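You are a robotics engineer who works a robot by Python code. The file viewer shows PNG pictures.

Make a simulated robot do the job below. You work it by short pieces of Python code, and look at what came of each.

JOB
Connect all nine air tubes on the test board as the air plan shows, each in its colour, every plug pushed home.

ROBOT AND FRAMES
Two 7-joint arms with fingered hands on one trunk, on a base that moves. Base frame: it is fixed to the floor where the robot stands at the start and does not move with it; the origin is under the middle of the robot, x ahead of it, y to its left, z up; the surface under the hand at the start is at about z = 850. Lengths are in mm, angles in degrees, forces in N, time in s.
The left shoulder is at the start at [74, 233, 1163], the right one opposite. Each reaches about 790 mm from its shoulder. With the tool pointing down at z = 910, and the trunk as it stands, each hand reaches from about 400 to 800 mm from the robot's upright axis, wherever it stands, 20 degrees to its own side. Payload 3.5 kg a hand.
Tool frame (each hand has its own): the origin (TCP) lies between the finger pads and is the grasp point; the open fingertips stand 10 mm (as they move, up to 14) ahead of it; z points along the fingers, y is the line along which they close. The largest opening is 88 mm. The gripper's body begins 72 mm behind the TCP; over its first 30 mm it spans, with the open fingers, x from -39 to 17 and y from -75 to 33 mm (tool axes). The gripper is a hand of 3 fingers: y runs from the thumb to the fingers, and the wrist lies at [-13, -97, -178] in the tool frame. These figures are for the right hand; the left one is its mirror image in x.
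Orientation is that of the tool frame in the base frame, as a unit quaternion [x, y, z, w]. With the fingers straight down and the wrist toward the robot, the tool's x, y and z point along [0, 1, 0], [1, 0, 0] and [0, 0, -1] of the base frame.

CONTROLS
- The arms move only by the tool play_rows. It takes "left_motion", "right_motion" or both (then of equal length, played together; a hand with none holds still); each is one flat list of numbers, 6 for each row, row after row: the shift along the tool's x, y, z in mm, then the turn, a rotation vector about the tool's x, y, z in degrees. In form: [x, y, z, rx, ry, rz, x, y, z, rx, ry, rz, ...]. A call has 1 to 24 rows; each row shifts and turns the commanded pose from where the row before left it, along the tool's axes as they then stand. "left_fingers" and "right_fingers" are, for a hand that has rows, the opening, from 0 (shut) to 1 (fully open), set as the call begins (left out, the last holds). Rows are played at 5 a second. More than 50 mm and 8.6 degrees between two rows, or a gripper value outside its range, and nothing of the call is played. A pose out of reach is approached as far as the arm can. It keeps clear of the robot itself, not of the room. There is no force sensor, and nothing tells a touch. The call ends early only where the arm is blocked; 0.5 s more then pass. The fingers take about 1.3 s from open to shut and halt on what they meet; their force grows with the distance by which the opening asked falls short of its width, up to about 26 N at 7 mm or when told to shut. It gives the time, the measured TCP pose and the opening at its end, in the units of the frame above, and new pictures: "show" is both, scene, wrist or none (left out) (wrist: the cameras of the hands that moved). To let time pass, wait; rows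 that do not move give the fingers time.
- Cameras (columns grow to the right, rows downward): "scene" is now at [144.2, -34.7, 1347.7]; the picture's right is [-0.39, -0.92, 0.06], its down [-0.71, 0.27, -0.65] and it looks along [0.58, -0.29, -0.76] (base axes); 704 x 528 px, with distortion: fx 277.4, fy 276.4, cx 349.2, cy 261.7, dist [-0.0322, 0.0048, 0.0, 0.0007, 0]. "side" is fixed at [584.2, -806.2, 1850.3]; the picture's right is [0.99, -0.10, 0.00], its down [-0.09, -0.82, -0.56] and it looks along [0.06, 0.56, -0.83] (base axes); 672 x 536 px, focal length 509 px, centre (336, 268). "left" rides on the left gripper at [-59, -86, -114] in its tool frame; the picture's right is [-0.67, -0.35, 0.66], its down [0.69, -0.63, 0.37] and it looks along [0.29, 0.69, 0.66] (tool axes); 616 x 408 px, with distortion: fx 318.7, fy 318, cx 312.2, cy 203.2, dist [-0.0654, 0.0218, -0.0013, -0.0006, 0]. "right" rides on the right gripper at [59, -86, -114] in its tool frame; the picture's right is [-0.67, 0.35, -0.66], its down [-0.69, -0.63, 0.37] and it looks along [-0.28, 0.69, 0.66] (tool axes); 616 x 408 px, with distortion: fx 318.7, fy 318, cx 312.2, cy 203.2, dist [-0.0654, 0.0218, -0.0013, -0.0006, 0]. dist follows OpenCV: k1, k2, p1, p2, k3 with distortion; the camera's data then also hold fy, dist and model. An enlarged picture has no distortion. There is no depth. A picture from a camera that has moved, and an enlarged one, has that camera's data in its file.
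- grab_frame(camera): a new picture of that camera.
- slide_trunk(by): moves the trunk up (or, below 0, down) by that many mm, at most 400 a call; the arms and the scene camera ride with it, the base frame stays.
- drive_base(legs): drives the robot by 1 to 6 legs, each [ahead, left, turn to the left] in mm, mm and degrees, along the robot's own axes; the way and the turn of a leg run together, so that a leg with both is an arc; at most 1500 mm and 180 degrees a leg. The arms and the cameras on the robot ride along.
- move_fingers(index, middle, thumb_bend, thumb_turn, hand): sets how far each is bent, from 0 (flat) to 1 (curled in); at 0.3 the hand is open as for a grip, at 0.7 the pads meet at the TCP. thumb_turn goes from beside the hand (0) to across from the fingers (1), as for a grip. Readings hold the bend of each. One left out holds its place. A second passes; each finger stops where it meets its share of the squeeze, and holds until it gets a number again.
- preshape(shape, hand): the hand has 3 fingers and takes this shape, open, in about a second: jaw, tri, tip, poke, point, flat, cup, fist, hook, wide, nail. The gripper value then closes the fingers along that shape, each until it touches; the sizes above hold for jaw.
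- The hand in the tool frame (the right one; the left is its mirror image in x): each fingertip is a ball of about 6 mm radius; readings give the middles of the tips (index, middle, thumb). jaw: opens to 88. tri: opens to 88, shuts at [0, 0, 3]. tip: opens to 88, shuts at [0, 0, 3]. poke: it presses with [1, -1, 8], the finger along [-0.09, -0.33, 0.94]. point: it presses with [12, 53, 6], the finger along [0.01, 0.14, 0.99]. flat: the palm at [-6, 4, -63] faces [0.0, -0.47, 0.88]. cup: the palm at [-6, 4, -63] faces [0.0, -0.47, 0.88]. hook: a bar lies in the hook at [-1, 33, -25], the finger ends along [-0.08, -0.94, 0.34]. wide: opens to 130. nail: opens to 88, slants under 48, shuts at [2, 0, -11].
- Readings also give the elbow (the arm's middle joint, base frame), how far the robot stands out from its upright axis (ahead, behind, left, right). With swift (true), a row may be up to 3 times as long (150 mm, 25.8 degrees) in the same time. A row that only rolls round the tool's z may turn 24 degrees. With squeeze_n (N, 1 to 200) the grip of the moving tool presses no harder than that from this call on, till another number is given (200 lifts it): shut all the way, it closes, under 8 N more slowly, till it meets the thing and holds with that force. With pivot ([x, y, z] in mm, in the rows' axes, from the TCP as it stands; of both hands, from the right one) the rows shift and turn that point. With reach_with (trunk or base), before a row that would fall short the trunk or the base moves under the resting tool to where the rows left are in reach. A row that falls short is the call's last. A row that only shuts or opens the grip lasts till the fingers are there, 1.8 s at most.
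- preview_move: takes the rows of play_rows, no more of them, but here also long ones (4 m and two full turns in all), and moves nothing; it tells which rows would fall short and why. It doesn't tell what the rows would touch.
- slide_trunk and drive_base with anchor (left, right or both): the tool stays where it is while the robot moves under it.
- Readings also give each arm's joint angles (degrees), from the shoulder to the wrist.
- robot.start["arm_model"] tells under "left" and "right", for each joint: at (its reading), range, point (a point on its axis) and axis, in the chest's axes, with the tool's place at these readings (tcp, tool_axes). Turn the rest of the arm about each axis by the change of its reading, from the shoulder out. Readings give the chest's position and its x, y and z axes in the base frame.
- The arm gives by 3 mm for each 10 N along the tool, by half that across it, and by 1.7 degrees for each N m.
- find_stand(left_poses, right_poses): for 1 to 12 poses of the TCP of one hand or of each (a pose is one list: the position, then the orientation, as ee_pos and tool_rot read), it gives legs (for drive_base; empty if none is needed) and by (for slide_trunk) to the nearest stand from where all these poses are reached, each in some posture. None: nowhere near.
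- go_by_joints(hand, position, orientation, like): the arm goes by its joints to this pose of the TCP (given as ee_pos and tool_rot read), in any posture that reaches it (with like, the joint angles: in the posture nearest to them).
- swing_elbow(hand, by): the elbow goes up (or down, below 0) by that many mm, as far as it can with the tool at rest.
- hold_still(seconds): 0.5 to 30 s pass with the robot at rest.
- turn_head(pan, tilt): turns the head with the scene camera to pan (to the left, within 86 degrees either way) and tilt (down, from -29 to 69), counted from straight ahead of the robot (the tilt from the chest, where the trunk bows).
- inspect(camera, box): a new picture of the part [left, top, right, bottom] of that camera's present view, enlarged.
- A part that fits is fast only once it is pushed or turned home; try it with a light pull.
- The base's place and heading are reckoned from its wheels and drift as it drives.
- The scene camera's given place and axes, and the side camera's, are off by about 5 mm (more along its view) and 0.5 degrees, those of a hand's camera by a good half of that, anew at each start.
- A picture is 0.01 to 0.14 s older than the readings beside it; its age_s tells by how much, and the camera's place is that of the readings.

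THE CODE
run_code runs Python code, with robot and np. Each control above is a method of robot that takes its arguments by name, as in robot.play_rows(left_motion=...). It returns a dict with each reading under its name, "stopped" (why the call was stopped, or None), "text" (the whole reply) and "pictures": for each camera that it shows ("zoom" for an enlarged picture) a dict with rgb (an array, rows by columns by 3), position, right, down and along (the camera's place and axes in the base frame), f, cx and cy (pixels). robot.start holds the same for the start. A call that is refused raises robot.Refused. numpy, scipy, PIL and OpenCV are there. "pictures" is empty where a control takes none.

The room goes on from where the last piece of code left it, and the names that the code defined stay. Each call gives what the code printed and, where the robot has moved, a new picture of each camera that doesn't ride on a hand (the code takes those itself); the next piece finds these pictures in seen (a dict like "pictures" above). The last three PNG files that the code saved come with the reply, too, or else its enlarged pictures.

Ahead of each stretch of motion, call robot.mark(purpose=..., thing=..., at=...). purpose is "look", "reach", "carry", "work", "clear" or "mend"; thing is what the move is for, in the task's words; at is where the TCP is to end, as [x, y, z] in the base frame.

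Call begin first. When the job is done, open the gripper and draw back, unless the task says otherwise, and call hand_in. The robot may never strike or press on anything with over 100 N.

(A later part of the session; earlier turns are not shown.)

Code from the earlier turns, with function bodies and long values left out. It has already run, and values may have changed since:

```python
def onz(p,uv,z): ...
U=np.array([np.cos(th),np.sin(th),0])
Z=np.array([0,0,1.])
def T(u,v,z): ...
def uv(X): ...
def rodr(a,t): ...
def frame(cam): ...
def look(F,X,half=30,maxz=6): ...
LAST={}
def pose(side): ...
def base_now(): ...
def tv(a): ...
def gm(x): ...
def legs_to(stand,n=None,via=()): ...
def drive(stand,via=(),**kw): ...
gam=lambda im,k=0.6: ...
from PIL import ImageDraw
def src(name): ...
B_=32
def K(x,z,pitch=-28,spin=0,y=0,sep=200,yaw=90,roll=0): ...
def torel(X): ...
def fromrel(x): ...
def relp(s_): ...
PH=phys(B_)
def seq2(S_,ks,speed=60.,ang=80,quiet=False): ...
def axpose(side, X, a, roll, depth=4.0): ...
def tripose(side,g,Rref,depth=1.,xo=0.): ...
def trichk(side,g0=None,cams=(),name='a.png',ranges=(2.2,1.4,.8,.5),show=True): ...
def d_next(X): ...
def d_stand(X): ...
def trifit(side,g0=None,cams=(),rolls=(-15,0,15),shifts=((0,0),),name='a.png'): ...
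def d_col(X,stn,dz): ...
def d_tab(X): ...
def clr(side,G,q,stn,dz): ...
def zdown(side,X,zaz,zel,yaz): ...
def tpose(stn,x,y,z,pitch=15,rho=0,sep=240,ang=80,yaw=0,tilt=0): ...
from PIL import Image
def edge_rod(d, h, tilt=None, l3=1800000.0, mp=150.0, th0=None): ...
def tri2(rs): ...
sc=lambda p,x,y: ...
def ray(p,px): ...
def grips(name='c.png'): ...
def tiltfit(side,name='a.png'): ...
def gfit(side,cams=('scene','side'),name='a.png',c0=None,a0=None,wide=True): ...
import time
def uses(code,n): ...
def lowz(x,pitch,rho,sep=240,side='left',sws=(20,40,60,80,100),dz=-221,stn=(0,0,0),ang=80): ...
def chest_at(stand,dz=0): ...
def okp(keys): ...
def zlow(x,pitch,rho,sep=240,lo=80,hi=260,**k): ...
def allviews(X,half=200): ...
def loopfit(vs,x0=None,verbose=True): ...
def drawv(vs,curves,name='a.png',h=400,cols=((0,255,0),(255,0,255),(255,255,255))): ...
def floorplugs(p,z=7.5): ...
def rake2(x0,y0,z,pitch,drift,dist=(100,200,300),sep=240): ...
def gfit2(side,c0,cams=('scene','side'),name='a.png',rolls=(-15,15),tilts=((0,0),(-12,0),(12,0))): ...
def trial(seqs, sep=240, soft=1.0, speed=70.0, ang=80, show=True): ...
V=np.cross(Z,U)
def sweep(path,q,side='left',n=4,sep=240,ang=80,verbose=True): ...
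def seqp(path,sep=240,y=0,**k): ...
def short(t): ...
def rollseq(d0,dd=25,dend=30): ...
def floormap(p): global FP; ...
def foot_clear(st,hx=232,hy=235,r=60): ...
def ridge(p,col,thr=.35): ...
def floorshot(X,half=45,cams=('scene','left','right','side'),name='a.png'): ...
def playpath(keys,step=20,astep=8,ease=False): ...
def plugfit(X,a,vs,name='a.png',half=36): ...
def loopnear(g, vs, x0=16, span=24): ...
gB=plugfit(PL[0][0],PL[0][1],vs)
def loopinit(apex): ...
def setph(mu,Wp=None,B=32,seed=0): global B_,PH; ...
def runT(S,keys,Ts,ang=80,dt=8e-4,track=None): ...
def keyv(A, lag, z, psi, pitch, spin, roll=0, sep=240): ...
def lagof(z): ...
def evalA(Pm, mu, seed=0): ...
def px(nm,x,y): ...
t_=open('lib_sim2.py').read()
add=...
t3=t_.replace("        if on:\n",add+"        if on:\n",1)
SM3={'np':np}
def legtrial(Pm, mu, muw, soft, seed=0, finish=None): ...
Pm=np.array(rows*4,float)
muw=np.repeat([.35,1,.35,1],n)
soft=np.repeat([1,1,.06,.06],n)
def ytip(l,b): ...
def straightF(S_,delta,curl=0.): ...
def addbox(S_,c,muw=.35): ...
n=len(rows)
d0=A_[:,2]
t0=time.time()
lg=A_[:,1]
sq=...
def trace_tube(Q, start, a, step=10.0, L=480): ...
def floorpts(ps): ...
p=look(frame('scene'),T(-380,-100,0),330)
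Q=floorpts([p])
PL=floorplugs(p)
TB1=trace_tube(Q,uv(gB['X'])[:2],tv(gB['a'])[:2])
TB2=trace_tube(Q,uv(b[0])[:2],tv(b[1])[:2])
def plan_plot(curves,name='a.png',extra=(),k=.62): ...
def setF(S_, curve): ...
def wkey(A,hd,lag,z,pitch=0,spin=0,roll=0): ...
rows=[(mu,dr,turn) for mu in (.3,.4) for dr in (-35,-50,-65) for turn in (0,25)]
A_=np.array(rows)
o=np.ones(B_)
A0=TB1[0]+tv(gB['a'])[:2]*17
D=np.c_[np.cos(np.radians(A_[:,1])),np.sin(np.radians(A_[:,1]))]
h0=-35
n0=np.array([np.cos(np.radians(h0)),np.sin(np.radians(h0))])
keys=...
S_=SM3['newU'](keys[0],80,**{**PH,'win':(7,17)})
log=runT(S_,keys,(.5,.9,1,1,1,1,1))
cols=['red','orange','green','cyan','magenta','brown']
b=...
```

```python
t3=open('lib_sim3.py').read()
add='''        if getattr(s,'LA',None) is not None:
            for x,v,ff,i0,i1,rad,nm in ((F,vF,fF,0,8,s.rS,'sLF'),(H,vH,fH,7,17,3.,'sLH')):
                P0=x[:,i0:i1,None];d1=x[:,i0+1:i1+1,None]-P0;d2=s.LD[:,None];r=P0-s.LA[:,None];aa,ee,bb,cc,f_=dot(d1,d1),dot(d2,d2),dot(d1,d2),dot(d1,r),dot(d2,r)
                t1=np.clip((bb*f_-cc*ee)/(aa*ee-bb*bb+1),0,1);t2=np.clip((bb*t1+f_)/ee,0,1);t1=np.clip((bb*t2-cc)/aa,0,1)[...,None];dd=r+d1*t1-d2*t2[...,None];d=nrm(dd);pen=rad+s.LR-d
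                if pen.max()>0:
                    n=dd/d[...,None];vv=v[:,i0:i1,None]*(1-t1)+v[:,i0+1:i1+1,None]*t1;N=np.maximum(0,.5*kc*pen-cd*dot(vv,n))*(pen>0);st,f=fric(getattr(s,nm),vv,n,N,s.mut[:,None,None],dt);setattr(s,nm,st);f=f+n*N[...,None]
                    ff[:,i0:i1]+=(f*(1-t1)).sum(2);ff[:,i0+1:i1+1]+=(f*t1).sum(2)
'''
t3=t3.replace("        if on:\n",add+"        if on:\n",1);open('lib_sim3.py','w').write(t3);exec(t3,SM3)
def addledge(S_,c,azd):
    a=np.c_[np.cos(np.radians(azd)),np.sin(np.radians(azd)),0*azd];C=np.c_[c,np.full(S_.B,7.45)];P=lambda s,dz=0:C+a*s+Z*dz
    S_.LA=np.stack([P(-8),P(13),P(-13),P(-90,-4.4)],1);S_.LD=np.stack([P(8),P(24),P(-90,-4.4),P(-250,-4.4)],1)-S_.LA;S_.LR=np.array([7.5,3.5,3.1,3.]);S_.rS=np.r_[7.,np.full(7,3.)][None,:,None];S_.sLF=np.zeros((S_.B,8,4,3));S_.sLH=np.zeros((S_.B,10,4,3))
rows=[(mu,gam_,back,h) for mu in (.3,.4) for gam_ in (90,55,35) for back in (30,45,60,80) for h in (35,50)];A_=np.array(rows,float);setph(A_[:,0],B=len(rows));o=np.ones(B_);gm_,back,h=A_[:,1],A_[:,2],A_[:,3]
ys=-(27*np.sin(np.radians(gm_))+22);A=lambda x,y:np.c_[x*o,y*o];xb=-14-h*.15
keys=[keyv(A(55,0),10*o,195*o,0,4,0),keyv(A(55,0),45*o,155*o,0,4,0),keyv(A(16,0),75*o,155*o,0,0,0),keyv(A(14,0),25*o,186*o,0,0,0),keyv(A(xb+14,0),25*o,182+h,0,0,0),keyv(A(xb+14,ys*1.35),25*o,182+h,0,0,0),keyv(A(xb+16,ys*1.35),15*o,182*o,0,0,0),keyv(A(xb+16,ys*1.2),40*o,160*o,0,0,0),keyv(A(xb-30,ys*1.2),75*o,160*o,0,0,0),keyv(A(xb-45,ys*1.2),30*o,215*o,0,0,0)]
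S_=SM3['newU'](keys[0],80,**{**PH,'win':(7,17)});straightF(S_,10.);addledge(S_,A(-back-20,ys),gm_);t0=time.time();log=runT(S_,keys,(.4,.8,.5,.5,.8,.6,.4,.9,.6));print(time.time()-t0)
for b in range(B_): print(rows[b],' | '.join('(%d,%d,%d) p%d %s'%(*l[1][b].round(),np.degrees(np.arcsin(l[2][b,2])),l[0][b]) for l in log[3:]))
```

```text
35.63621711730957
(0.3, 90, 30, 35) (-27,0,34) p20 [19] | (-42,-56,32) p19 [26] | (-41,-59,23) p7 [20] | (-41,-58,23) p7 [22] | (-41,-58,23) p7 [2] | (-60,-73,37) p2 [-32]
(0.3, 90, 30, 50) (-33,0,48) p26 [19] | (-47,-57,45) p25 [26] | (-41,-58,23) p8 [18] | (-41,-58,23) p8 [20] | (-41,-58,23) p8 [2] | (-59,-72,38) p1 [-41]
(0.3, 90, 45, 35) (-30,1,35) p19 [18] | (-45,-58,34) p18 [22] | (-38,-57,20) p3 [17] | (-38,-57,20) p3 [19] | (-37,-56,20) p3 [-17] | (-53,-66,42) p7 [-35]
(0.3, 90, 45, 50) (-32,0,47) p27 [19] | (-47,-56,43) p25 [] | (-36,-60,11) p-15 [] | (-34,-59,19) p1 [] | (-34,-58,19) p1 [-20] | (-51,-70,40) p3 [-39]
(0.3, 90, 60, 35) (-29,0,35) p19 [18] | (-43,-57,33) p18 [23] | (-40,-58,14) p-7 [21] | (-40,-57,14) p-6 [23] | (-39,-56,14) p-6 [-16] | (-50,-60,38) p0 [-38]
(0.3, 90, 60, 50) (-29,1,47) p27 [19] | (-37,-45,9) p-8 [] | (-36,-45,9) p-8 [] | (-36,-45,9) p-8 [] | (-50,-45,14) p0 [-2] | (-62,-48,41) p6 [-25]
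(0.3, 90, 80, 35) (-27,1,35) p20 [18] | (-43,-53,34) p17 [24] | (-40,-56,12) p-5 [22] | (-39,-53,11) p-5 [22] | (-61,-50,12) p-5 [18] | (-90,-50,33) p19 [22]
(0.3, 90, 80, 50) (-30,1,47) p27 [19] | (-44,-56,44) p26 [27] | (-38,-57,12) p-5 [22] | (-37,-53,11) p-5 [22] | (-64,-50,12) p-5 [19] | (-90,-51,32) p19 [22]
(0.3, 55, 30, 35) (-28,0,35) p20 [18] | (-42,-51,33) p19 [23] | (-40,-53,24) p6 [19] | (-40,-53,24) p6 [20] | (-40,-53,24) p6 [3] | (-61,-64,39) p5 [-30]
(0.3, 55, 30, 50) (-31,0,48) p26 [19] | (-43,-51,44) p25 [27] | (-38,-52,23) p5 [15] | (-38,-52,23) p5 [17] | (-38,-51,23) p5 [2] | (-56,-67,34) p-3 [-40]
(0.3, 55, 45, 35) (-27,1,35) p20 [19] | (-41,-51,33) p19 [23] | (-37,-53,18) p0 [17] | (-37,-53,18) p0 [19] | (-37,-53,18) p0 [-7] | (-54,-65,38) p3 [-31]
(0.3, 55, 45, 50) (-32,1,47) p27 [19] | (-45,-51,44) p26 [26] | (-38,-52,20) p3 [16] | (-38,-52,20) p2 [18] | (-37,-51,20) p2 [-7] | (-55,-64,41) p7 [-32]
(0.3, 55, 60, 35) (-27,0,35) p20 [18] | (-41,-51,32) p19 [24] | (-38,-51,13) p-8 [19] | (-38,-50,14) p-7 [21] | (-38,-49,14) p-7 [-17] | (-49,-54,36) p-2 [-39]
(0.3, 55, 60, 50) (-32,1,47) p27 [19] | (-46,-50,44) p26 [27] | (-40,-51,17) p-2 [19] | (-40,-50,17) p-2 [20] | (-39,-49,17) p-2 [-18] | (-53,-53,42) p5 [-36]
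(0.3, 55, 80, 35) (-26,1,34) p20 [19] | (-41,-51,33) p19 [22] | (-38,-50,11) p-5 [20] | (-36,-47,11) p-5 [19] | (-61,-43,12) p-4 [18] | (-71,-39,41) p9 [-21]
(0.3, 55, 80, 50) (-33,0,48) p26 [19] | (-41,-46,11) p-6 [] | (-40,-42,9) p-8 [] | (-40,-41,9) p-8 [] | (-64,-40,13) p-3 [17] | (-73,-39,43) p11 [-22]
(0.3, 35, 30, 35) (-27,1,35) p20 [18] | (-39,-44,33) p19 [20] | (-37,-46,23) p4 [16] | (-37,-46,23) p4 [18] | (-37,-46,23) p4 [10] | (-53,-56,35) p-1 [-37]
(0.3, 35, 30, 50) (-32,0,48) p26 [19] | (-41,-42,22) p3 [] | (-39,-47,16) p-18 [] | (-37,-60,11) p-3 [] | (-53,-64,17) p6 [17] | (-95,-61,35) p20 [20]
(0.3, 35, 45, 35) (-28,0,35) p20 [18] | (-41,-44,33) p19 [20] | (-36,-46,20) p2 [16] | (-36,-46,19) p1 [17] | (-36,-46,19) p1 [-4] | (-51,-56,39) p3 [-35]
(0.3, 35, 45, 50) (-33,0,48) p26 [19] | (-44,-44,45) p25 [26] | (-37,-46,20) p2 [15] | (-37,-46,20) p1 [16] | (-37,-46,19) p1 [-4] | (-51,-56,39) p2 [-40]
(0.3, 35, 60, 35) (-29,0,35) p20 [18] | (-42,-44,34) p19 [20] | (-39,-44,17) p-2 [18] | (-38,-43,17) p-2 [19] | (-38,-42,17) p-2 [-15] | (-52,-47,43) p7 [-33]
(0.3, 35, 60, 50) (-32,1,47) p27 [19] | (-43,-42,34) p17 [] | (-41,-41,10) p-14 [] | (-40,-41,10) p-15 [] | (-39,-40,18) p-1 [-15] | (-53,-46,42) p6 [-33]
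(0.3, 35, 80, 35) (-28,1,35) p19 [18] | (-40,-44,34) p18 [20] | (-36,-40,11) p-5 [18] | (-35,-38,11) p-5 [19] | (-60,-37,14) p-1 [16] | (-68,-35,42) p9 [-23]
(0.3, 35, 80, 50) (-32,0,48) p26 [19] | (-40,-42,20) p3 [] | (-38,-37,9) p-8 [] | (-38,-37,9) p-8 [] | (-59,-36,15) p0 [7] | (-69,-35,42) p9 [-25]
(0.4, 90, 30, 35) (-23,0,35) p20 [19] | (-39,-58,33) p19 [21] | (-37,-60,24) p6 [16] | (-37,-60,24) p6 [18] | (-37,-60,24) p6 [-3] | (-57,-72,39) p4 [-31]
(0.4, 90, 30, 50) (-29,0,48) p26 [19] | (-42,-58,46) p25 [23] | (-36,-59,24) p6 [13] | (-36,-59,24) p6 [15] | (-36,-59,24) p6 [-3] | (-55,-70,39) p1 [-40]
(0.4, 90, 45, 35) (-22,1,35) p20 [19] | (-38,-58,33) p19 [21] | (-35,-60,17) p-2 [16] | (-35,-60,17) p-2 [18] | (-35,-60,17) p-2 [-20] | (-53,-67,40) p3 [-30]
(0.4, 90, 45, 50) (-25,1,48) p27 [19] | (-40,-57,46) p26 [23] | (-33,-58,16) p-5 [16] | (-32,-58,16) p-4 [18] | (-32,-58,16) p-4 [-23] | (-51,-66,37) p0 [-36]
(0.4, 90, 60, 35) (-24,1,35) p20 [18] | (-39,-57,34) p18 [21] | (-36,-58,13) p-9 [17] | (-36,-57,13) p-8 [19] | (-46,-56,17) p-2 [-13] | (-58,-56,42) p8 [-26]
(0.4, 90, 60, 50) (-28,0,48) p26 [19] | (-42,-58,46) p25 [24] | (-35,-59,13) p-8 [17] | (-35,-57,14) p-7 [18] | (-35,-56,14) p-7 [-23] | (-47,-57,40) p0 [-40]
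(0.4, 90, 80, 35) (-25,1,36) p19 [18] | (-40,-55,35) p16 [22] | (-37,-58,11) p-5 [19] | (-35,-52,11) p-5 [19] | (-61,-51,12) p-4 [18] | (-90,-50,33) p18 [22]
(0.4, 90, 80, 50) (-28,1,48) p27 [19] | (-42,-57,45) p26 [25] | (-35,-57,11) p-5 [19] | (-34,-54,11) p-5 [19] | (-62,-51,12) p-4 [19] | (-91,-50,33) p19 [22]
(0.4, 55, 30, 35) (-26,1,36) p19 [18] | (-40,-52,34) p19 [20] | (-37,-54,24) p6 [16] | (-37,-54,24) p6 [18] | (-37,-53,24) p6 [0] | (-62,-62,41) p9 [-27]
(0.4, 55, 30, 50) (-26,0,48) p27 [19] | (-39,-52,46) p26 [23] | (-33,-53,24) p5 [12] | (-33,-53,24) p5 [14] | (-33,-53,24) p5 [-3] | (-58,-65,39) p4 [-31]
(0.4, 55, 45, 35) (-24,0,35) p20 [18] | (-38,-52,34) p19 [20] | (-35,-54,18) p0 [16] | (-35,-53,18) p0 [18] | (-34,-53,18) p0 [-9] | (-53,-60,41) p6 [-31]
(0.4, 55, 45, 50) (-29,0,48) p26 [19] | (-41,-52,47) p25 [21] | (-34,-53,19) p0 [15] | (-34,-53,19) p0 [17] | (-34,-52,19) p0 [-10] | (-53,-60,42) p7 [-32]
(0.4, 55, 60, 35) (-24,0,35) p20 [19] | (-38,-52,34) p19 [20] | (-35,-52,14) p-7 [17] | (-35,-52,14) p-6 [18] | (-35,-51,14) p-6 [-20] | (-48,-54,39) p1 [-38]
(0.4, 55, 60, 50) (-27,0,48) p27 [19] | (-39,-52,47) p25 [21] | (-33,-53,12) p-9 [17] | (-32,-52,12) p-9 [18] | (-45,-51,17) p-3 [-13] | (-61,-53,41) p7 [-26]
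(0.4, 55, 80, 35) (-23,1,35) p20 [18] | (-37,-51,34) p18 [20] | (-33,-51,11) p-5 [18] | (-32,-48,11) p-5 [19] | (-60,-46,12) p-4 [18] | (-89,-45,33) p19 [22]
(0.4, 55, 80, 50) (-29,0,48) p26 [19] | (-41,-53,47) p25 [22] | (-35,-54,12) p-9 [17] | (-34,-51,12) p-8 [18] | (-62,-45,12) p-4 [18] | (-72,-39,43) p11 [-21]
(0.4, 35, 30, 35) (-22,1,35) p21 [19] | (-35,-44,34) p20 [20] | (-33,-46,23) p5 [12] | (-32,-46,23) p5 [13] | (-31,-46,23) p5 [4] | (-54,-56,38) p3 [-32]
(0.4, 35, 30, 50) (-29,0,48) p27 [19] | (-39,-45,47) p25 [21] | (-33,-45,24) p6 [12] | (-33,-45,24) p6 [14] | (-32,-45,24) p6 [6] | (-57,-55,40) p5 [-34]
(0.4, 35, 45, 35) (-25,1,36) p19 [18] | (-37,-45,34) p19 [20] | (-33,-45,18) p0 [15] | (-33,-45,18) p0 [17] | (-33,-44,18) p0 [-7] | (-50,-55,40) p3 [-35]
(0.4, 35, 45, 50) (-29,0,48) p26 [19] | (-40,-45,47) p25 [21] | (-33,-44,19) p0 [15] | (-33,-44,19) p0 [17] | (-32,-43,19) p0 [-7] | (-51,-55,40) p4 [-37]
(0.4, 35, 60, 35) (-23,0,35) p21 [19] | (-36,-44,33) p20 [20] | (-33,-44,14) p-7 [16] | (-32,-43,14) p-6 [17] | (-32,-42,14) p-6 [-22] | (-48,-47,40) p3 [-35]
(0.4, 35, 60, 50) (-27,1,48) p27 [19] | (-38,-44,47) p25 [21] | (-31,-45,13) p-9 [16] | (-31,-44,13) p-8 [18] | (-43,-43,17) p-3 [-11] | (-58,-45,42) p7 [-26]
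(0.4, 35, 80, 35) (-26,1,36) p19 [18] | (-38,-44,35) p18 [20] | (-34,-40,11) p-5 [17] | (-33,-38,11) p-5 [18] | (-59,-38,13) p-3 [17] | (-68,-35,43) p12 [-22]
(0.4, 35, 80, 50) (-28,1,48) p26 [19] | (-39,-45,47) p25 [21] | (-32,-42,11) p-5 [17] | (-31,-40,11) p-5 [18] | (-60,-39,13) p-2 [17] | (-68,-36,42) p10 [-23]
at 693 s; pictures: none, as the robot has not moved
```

```python
t=np.linspace(0,1,49);P0_,P1_=np.array([-555.,165]),np.array([-312.,-245]);d_=P1_-P0_;n_=np.array([-d_[1],d_[0]])/np.linalg.norm(d_);CB=P0_+np.outer(t,d_)+np.outer(np.sin(np.pi*t**.8)*16,n_)
a0=(CB[0]-CB[3]);a0/=np.linalg.norm(a0);print(np.degrees(np.arctan2(a0[1],a0[0])))
paths={'straight':[(-520,70,-45),(-480,-30,-30),(-445,-130,-10),(-410,-230,15)],'in':[(-470,110,-40),(-400,20,-35),(-370,-100,-25),(-385,-230,10)],'deep':[(-460,130,-35),(-370,60,-35),(-330,-70,-30),(-370,-230,5)],'out':[(-570,60,-40),(-570,-60,-20),(-520,-170,0),(-430,-260,20)]}
rows=[(mu,k) for mu in (.28,.33,.38,.43) for k in paths];setph(np.array([r[0] for r in rows]),B=len(rows));o=np.ones(B_);A0=CB[0]+a0*17;h0=-45;n0=-a0;W_=np.array([paths[r[1]] for r in rows],float)
keys=[wkey(A0-n0*45,h0,10,195),wkey(A0-n0*45,h0,50,150),wkey(A0,h0,80,155)]+[wkey(W_[:,i,:2],W_[:,i,2],70,160) for i in range(4)]
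S_=SM3['newU'](keys[0],80,**{**PH,'win':(7,17)});setF(S_,CB);log=runT(S_,keys,(.5,.9,1.3,1.3,1.3,1.3))
for b in range(B_): print(rows[b],[(l[1][b,:2].round().astype(int).tolist(),round(np.degrees(np.arctan2(l[2][b,1],l[2][b,0]))%360),l[4][b,-1,:2].round().astype(int).tolist(),l[0][b]) for l in log[3:]])
plan_plot([(CB,'blue')]+[(log[-1][4][b,:,:2],cols[b%4]) for b in range(4,12)])
```

```text
130.8624592091074
(0.28, 'straight') [([-466, -26], 153, [-218, -419], [17]), ([-427, -106], 174, [-195, -460], [17]), ([-399, -172], 196, [-187, -474], [18])]
(0.28, 'in') [([-382, 30], 82, [-225, -412], [23]), ([-332, -52], 59, [-204, -456], []), ([-338, -43], 78, [-204, -483], [])]
(0.28, 'deep') [([-347, 75], 52, [-254, -343], []), ([-298, 45], 54, [-257, -380], []), ([-309, 68], 69, [-265, -396], [])]
(0.28, 'out') [([-548, -45], 193, [-263, -338], [21]), ([-506, -136], 224, [-253, -347], [23]), ([-431, -218], 259, [-227, -347], [])]
(0.33, 'straight') [([-465, -22], 174, [-257, -386], [19]), ([-428, -109], 208, [-258, -390], [21]), ([-399, -165], 223, [-258, -390], [22])]
(0.33, 'in') [([-383, 33], 83, [-225, -411], [23]), ([-335, -42], 61, [-204, -436], []), ([-334, -43], 70, [-198, -456], [-161])]
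(0.33, 'deep') [([-353, 71], 54, [-253, -343], []), ([-312, 41], 52, [-248, -367], []), ([-319, 63], 65, [-252, -380], [])]
(0.33, 'out') [([-547, -44], 196, [-277, -325], [21]), ([-505, -134], 228, [-276, -327], [24]), ([-433, -208], 262, [-262, -329], [])]
(0.38, 'straight') [([-466, -23], 168, [-247, -399], [18]), ([-429, -112], 201, [-248, -407], [20]), ([-399, -167], 216, [-248, -408], [21])]
(0.38, 'in') [([-383, 34], 82, [-226, -410], [23]), ([-339, -23], 70, [-209, -428], []), ([-341, -21], 74, [-205, -445], [])]
(0.38, 'deep') [([-355, 71], 54, [-252, -342], []), ([-318, 36], 52, [-246, -365], []), ([-323, 56], 61, [-249, -375], [])]
(0.38, 'out') [([-547, -45], 193, [-270, -334], [20]), ([-505, -136], 222, [-254, -347], [22]), ([-430, -219], 253, [-226, -354], [26])]
(0.43, 'straight') [([-465, -21], 176, [-260, -381], [19]), ([-428, -109], 207, [-262, -385], [21]), ([-400, -166], 224, [-262, -385], [22])]
(0.43, 'in') [([-384, 33], 75, [-223, -399], [25]), ([-335, -47], 55, [-202, -419], []), ([-339, -45], 73, [-193, -462], [])]
(0.43, 'deep') [([-359, 68], 54, [-253, -338], []), ([-318, 19], 45, [-245, -347], []), ([-319, 26], 46, [-246, -350], [])]
(0.43, 'out') [([-546, -42], 194, [-277, -333], [20]), ([-506, -137], 230, [-277, -334], [24]), ([-433, -211], 264, [-277, -334], [])]
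at 693 s; pictures: a.png
```

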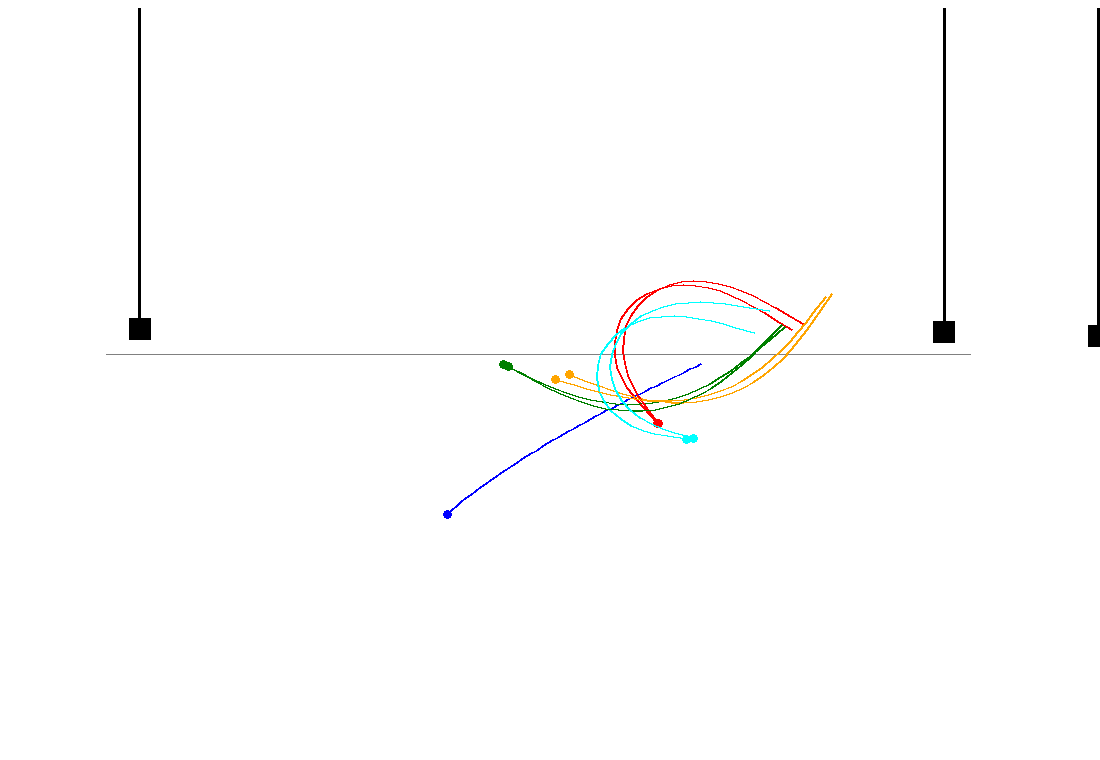

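```python
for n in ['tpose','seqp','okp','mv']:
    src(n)
st=base_now();print(st,relp('left'),relp('right'))
Fs={c:frame(c) for c in ('scene','side','left','right')}
Image.fromarray(gam(Fs['scene']['rgb'],.7)).save('a.png')
Image.fromarray(np.hstack([gam(Fs['left']['rgb'],.7),gam(Fs['right']['rgb'],.7)])).save('b.png')
Image.fromarray(gam(Fs['side']['rgb'],.7)).save('c.png')
```

```text
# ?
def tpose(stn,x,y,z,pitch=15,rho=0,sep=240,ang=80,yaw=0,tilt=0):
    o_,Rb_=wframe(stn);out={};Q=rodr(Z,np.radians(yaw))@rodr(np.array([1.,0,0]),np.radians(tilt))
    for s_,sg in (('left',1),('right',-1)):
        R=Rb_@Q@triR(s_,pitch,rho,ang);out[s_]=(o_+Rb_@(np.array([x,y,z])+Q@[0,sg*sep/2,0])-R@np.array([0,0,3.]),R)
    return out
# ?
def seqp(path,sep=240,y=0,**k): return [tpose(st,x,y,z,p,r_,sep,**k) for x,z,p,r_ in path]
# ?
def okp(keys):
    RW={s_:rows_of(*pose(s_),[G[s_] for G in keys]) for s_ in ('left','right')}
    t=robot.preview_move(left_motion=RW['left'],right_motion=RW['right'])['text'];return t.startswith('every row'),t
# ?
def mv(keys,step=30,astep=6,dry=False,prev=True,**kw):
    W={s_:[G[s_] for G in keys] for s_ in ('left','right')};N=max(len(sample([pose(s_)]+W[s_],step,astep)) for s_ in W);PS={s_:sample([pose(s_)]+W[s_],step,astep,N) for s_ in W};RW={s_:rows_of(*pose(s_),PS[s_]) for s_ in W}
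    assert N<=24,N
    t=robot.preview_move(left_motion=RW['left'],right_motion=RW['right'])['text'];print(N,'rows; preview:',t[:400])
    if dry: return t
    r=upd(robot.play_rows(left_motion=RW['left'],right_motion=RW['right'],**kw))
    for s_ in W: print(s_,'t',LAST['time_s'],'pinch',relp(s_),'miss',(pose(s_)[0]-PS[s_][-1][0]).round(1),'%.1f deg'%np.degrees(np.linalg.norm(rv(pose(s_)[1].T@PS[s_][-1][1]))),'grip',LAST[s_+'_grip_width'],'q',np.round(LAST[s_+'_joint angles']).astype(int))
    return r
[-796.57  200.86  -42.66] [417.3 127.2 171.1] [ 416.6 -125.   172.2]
at 693 s; pictures: a.png, b.png, c.png
```

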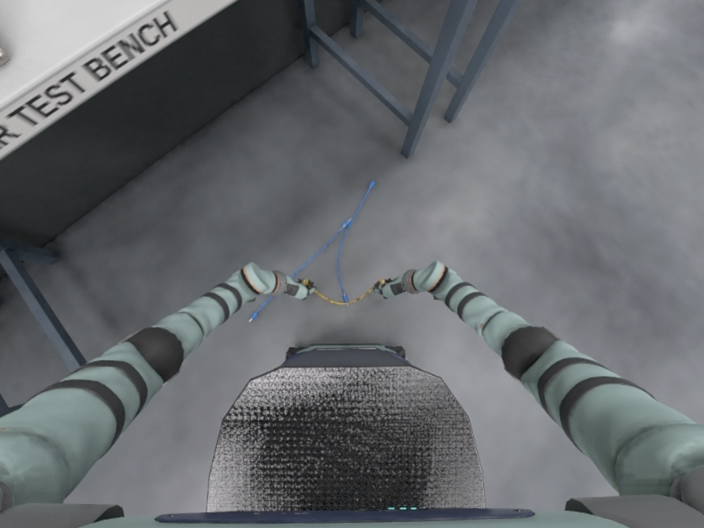

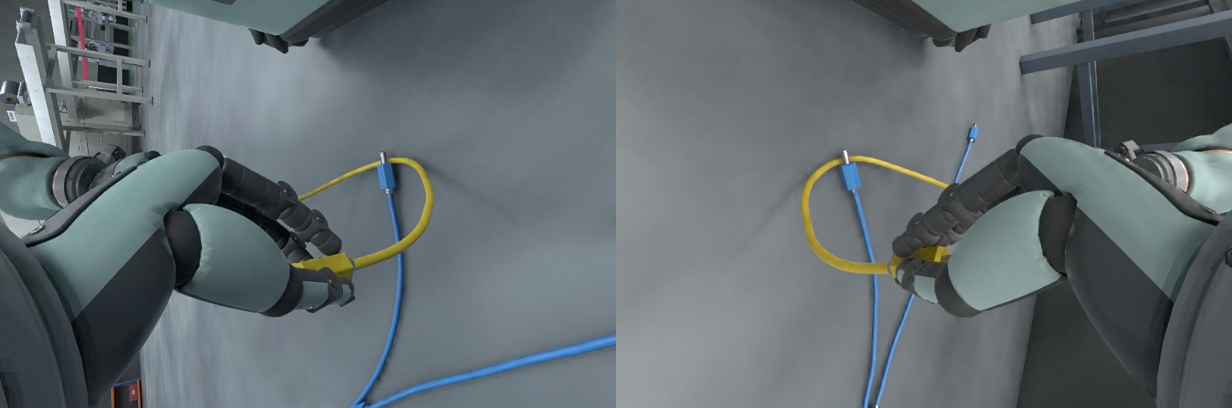

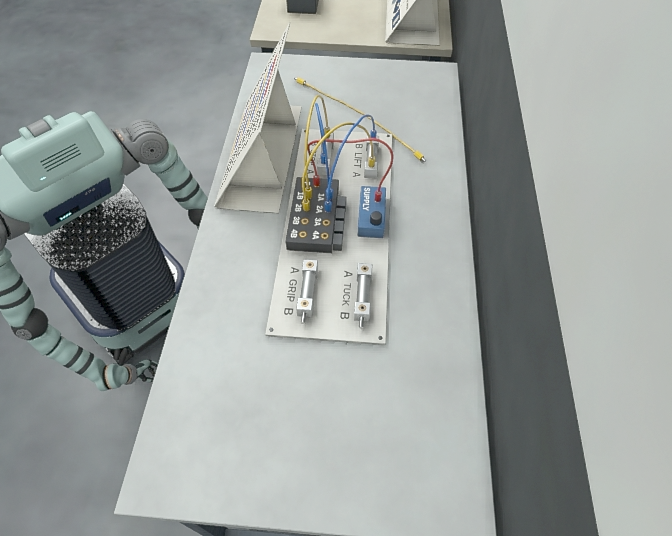

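```python
print([k for k in SM3 if not k.startswith('__')])
import inspect as _i, os, glob
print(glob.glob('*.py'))
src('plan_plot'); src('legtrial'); 
print(paths if len(str(paths))<1500 else type(paths))
print(np.shape(CB),np.shape(TB1),np.shape(TB2))
print(np.round(TB1[::max(1,len(TB1)//12)]).tolist());print(np.round(TB2[::max(1,len(TB2)//12)]).tolist())
```

```text
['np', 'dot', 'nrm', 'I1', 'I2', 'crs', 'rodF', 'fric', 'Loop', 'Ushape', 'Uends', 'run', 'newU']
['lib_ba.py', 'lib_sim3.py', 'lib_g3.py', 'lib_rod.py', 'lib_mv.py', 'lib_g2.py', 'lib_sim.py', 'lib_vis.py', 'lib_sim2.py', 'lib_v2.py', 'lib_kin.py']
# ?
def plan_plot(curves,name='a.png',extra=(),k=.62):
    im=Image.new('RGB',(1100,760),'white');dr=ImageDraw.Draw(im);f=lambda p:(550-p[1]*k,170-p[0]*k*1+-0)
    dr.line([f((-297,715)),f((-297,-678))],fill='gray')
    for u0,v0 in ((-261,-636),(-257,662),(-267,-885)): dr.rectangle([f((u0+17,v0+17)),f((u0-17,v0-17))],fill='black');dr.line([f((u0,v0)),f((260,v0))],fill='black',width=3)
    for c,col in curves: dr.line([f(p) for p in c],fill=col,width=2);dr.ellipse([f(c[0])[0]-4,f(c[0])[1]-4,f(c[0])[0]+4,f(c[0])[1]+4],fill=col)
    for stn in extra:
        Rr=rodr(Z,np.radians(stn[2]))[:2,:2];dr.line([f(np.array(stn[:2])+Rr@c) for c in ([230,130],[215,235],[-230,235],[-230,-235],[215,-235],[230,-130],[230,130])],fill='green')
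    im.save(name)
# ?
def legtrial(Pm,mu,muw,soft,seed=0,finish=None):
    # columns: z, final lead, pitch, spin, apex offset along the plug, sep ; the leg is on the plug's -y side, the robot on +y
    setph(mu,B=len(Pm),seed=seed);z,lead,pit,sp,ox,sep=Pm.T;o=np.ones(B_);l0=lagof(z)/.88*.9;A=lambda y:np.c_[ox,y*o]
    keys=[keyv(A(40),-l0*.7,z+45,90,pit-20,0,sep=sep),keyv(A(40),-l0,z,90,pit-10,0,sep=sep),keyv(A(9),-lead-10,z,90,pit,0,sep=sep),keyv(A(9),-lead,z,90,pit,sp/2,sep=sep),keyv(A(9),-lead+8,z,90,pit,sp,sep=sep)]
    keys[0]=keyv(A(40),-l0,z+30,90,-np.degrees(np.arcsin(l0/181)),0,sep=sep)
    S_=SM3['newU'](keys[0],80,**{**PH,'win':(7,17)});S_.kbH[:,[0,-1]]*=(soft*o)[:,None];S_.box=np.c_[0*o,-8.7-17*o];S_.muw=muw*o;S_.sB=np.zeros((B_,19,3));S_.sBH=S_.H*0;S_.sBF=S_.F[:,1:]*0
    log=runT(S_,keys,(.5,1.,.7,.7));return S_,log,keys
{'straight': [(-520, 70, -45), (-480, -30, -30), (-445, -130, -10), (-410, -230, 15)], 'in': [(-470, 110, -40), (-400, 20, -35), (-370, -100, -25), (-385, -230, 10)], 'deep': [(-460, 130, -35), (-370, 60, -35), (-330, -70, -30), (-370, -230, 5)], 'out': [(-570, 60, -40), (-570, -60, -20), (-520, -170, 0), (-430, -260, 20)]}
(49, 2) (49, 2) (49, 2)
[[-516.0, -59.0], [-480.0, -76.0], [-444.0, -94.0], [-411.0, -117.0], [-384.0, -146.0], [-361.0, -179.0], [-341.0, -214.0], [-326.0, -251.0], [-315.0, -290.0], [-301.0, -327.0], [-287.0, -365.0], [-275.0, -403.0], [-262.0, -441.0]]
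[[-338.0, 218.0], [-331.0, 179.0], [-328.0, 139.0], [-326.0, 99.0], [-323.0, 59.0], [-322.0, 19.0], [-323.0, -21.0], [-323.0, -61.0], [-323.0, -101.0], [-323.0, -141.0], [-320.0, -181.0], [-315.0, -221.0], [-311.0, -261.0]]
at 693 s; pictures: none, as the robot has not moved
```

```python
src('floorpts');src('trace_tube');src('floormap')
p=look(frame('scene'),T(-316,-257,7.5),120)
Image.fromarray(gam(p['rgb'],.7)).save('a.png')
pl=floorplugs(p)
print(uv(gB['X']),np.degrees(np.arctan2(gB['a']@V,gB['a']@U)))
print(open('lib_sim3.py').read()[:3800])
```

```text
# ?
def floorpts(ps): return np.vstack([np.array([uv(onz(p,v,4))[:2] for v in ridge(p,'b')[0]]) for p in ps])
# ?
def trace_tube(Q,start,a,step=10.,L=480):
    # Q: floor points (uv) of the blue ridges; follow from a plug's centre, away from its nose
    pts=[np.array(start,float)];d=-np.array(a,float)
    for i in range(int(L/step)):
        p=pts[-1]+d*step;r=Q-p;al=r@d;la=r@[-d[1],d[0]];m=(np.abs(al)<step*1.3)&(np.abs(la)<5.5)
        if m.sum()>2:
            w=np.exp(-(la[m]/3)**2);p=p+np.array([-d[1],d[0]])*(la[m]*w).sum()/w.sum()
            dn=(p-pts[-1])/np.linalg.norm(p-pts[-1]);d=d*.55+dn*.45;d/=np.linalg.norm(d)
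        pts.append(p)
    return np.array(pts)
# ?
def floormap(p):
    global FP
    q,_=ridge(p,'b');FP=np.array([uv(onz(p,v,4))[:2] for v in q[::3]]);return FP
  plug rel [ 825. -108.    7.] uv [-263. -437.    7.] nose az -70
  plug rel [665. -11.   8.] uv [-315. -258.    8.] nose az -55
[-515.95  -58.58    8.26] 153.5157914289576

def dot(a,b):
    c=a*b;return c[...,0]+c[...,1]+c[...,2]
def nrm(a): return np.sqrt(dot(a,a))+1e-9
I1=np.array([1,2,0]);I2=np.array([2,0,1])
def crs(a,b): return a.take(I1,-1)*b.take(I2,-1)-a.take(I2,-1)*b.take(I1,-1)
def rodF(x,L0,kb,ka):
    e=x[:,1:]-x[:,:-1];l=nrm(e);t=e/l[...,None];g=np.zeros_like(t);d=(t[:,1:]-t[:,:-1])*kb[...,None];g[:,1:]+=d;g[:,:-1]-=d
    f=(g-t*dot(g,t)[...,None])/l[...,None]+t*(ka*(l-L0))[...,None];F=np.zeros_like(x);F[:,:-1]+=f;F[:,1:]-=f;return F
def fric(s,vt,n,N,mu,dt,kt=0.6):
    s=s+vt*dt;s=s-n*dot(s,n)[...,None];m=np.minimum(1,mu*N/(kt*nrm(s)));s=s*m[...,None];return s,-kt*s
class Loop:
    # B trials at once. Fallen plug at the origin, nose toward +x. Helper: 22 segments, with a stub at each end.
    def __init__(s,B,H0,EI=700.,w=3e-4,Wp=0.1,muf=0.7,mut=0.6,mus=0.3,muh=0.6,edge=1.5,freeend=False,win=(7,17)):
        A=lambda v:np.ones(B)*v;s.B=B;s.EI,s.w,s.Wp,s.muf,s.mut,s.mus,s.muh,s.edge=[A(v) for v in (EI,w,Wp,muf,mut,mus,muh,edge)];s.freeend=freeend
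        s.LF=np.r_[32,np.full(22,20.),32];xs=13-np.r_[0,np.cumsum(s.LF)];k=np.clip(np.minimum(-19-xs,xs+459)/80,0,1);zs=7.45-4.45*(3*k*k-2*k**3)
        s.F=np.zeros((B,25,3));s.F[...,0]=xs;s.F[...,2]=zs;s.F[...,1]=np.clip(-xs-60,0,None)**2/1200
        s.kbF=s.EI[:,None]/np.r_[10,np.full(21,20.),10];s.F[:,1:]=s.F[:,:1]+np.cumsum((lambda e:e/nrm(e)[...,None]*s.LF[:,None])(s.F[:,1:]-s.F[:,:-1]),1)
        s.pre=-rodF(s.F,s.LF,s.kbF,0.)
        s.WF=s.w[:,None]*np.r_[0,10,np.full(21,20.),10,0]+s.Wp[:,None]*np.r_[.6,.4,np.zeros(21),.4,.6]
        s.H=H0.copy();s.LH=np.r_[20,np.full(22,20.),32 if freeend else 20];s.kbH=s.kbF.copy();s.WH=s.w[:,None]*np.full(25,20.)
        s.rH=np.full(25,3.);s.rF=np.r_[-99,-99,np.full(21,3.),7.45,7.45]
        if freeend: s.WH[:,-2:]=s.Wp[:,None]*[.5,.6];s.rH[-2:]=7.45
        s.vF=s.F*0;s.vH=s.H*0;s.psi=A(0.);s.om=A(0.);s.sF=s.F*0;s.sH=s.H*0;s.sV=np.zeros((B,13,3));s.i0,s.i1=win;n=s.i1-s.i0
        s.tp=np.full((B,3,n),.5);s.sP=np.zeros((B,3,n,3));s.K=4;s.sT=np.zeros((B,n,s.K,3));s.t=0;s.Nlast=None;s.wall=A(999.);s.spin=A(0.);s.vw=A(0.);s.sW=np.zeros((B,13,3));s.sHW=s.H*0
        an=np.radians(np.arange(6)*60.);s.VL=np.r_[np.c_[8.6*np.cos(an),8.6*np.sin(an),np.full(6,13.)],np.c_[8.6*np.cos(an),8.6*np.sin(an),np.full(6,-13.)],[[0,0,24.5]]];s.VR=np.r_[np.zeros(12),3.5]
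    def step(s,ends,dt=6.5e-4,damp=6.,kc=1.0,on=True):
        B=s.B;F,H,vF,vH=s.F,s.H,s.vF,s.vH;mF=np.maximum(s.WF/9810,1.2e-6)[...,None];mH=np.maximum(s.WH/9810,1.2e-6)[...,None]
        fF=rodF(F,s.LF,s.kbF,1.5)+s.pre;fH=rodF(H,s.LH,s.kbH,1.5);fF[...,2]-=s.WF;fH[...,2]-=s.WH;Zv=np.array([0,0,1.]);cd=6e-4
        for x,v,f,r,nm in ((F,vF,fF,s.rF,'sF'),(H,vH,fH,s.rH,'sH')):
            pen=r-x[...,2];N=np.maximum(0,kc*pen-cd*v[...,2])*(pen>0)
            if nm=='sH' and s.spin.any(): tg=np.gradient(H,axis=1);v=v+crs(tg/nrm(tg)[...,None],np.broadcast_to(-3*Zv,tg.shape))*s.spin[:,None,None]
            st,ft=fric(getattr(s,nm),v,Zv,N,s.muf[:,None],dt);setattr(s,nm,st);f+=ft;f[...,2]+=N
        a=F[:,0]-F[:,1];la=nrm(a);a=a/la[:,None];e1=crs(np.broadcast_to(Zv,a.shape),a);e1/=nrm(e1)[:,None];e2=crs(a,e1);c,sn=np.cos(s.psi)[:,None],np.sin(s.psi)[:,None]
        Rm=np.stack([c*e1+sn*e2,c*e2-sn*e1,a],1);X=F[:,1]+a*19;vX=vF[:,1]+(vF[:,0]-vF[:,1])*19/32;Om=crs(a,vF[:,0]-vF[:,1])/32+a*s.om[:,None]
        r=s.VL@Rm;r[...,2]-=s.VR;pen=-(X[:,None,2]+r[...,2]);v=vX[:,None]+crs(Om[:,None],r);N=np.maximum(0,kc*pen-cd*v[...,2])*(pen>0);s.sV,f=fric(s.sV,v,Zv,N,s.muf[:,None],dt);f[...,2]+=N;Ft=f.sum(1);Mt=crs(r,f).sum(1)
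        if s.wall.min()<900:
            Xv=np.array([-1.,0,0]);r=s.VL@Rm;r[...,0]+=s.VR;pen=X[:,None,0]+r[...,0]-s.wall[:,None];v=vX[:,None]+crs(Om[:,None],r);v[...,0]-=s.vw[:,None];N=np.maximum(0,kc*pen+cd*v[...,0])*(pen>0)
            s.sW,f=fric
at 693 s; pictures: a.png
```

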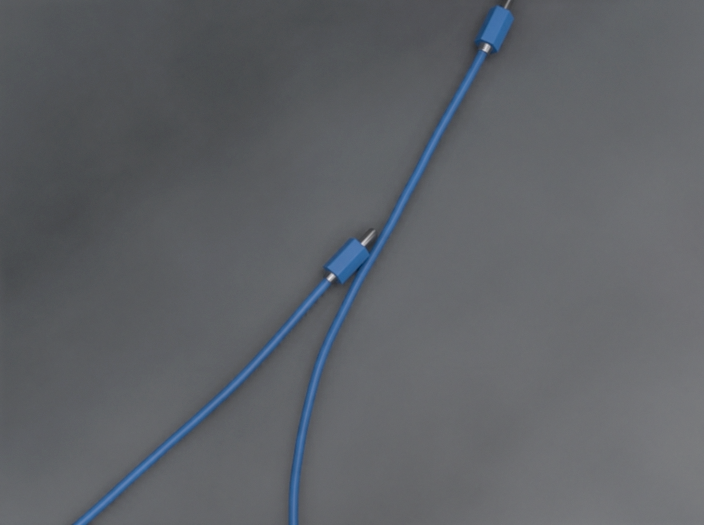

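```python
def resamp(c,L):
    a=np.r_[0,np.cumsum(np.linalg.norm(np.diff(c,axis=0),axis=1))];cf=[np.polyfit(a,c[:,i],5) for i in (0,1)];s=np.r_[0,np.cumsum(L)]-13
    F=np.c_[np.polyval(cf[0],s),np.polyval(cf[1],s)];e=np.diff(F,axis=0);return np.vstack([F[:1],F[:1]+np.cumsum(e/np.linalg.norm(e,axis=1)[:,None]*L[:,None],0)])
LF2=np.r_[32,np.full(22,20.),32]
def flat2(c1,c2,pth,mu=.35,EI=590.,speed=70.,dt=1e-3,kpin=6.,curl=(0,0)):
    # pth: (B,n,3) way points of the pocket (u,v,heading); rod 0 is pushed at its node 0
    B=len(pth);X=np.zeros((B,2,25,3));X[:,0,:,:2]=resamp(c1,LF2);X[:,1,:,:2]=resamp(c2,LF2);X=X.reshape(2*B,25,3);kb=np.ones((2*B,1))*EI/np.r_[10,np.full(21,20.),10]
    W=3e-4*np.r_[0,10,np.full(21,20.),10,0]+.055*np.r_[.6,.4,np.zeros(21),.4,.6];m=np.maximum(W/9810,1.5e-6)[:,None];v=X*0;sF=X*0;mus=np.repeat(mu*np.ones(B),2)[:,None];out=[X.reshape(B,2,25,3)[...,:2].copy()];rad=np.r_[8.,5,np.full(21,3.),5,8]
    pre=-SM3['rodF'](X,LF2,kb,0.)*np.tile(np.array(curl,float),B)[:,None,None]
    pth=np.array(pth,float);pth[:,0,:2]=X[0,0,:2]
    for k in range(pth.shape[1]-1):
        n=int(np.linalg.norm(pth[:,k+1,:2]-pth[:,k,:2],axis=1).max()/speed/dt)
        for i in range(n+150):
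            tg=pth[:,k]+(pth[:,k+1]-pth[:,k])*min(1,i/n);f=SM3['rodF'](X,LF2,kb,1.)+pre
            sF,ft=SM3['fric'](sF,v,Z,np.ones((2*B,1))*W,mus,dt,kt=.3);f+=ft
            A_=X[0::2];B2_=X[1::2];f[0::2,0,:2]+=.3*(tg[:,:2]-A_[:,0,:2])
            a=A_[:,1]-A_[:,0];an=(np.arctan2(a[:,1],a[:,0])-np.radians(tg[:,2]));M=-kpin*np.clip(an,-.3,.3)/32;nn=np.c_[-a[:,1],a[:,0],0*M]/32;f[0::2,1]+=nn*M[:,None];f[0::2,0]-=nn*M[:,None]
            if i%4==0:
                Pn=np.concatenate([B2_[:,-5:],B2_[:,-1:]+(B2_[:,-1:]-B2_[:,-2:-1])*12/32],1);rr=np.r_[3,3,3,6,8,2.5];d=A_[:,1:]-A_[:,:-1];w=Pn[:,:,None]-A_[:,None,:-1];t=np.clip((w*d[:,None]).sum(-1)/(d*d).sum(-1)[:,None],0,1);dd=w-t[...,None]*d[:,None];ds=np.linalg.norm(dd,axis=-1);j=ds.argmin(2);bi=np.arange(B)[:,None];pi_=np.arange(6)[None];tj=t[bi,pi_,j]
            Pn=np.concatenate([B2_[:,-5:],B2_[:,-1:]+(B2_[:,-1:]-B2_[:,-2:-1])*12/32],1);dd=Pn-(A_[bi,j]*(1-tj[...,None])+A_[bi,j+1]*tj[...,None]);ds=np.linalg.norm(dd,axis=-1)+1e-9;N=np.maximum(0,rr+np.where(j==0,8,3)-ds)*.05;fc=dd/ds[...,None]*N[...,None]
            fb=f[1::2];fb[:,-5:]+=fc[:,:5];fb[:,-1]+=fc[:,5]*44/32;fb[:,-2]-=fc[:,5]*12/32;fa=f[0::2];np.add.at(fa,(np.broadcast_to(bi,j.shape),j),-fc*(1-tj[...,None]));np.add.at(fa,(np.broadcast_to(bi,j.shape),j+1),-fc*tj[...,None])
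            lap=np.concatenate([v[:,1:2]-v[:,:1],v[:,2:]-2*v[:,1:-1]+v[:,:-2],v[:,-2:-1]-v[:,-1:]],1);v=(v+dt*(f+1.5e-4*lap)/m)/(1+dt*6);X=X+v*dt
        out.append(X.reshape(B,2,25,3)[...,:2].copy())
    return np.array(out)
def line(azs,hs,L=70):
    p=[np.r_[-527.6,-52.8,-42.7]]
    for a_,h_ in zip(azs,hs): p.append(np.r_[p[-1][:2]+L*np.array([np.cos(np.radians(a_)),np.sin(np.radians(a_))]),h_])
    return np.array(p)
PT=np.array([line([-47]*4,[-35,-28,-20,-15]),line([-60]*4,[-35,-28,-20,-15]),line([-35]*4,[-35,-28,-20,-15]),line([-70,-65,-50,-35],[-40,-30,-20,-10]),line([-25,-35,-55,-65],[-35,-28,-20,-15]),line([-75,-75,-65,-45],[-40,-30,-20,-10])])
import time;t0=time.time();O2=flat2(TB1,TB2,PT,curl=(0.3,0.3));print(time.time()-t0)
def plotO(O,name='a.png',k=.8,c0=(-330,-220)):
    B=O.shape[1];im=Image.new('RGB',(420*min(B,3),480*((B+2)//3)),'white');dr=ImageDraw.Draw(im)
    for b in range(B):
        f=lambda p:(420*(b%3)+170-(p[1]-c0[1])*k*.8,480*(b//3)+240-(p[0]-c0[0])*k*.8)
        for s_ in range(len(O)):
            g=int(200-200*s_/(len(O)-1))
            for r_,col in ((0,(g,g,255)),(1,(255,g,g))):
                c=O[s_,b,r_];c=c[-14:] if r_ else c;dr.line([f(p) for p in c],fill=col,width=1)
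                for e in ((0,1),(-1,-2)): dr.line([f(O[s_,b,r_,e[0]]),f(O[s_,b,r_,e[1]])],fill=col,width=6) if (r_==0 or e[0]==-1) else None
    im.save(name)
plotO(O2)
azd=lambda d:np.degrees(np.arctan2(d[...,1],d[...,0]))
for b in range(len(PT)):
    print(b,[ (O2[s_,b,0,0].round().tolist(),round(float(azd(O2[s_,b,0,1]-O2[s_,b,0,0]))),O2[s_,b,1,-1].round().tolist(),round(float(azd(O2[s_,b,1,-1]-O2[s_,b,1,-2])))) for s_ in (2,3,4)])
```

```text
4.767299175262451
0 [([-432.0, -155.0], -35, [-297.0, -270.0], -77), ([-384.0, -206.0], -35, [-294.0, -269.0], -75), ([-337.0, -258.0], -28, [-290.0, -268.0], -72)]
1 [([-458.0, -174.0], -25, [-296.0, -270.0], -76), ([-423.0, -235.0], -16, [-295.0, -270.0], -76), ([-388.0, -295.0], 0, [-295.0, -270.0], -76)]
2 [([-413.0, -133.0], -43, [-298.0, -270.0], -77), ([-356.0, -173.0], -56, [-289.0, -268.0], -73), ([-298.0, -213.0], -68, [-265.0, -264.0], -71)]
3 [([-474.0, -182.0], -19, [-293.0, -269.0], -75), ([-429.0, -236.0], -14, [-292.0, -269.0], -75), ([-372.0, -276.0], -5, [-292.0, -269.0], -75)]
4 [([-407.0, -122.0], -46, [-299.0, -270.0], -77), ([-367.0, -180.0], -49, [-290.0, -269.0], -74), ([-337.0, -243.0], -38, [-288.0, -268.0], -73)]
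5 [([-491.0, -188.0], -9, [-287.0, -268.0], -72), ([-462.0, -251.0], -1, [-287.0, -268.0], -73), ([-412.0, -301.0], 12, [-287.0, -268.0], -73)]
at 693 s; pictures: a.png
```

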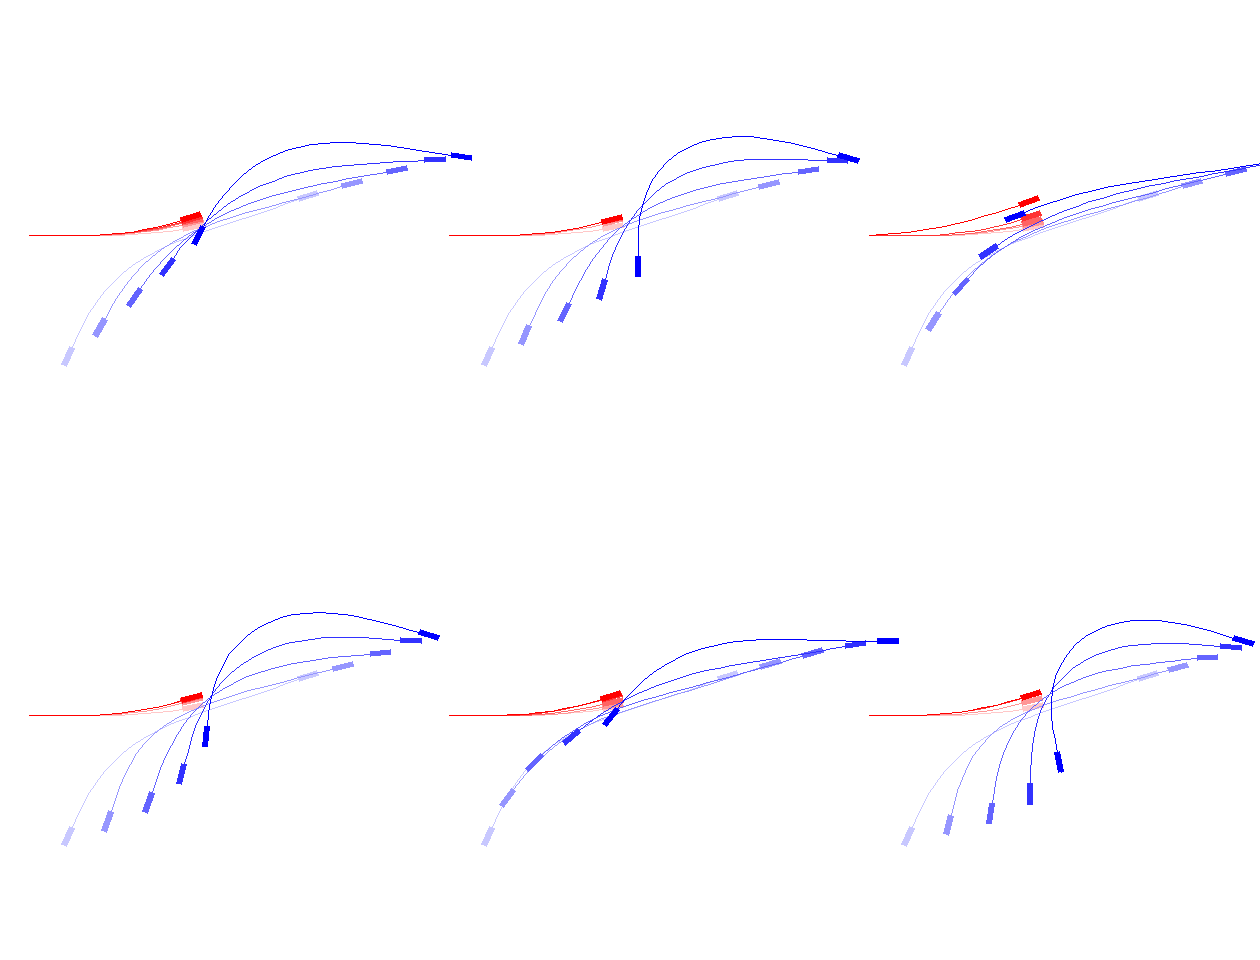

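```python
def stand_for(A,h,x=366,y=0):
    c,s=np.cos(np.radians(h)),np.sin(np.radians(h));return np.r_[np.array(A)-x*np.array([c,s])-y*np.array([-s,c]),h]
A0=uv(fromrel([366,-1,0]))[:2];A1=A0+140*np.array([np.cos(np.radians(-56)),np.sin(np.radians(-56))]);s1=stand_for(A1,-31);print(A0,A1,s1,legs_to(s1))
for s_ in ('left','right'):
    P,R=pose(s_);print(s_,'wrist',torel(P+R@[13*(1 if s_=='left' else -1),-97,-178]).round(),'elbow',torel(LAST[s_+'_elbow']).round())
print({k:v for k,v in LAST.items() if 'stand' in k or 'out' in k})
robot.mark(purpose='mend',thing='blue tube on the floor',at=(T(*A1,170)).round().tolist())
r=drive(s1);st=base_now();print(r.get('stopped'))
XB=fromrel([380,0,8]);vs=allviews(XB,200);drawv(vs,[],'a.png')
```

```text
[-528.08  -47.88] [-449.79 -163.94] [-763.52   24.56  -31.  ] [[132.36171646440002, -121.5095034762241, 11.655893358319709]]
left wrist [409. 229. 336.] elbow [260. 296. 578.]
right wrist [ 409. -227.  337.] elbow [ 253. -288.  577.]
{'stands out': [466.0, 251.0, 371.0, 364.0], "right joints allow a turn about the tool's z of": [90.0, -170.0], 'right hand out of reach, approached as far as the arm can': 'row 1', "left joints allow a turn about the tool's z of": [170.0, -100.0]}
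t 695.4 base [-761.15   19.59  -31.16] L [-338.55  -89.06  164.7 ] R [-463.   -296.66  165.8 ]
None
at 697 s; pictures: scene, side, a.png
```

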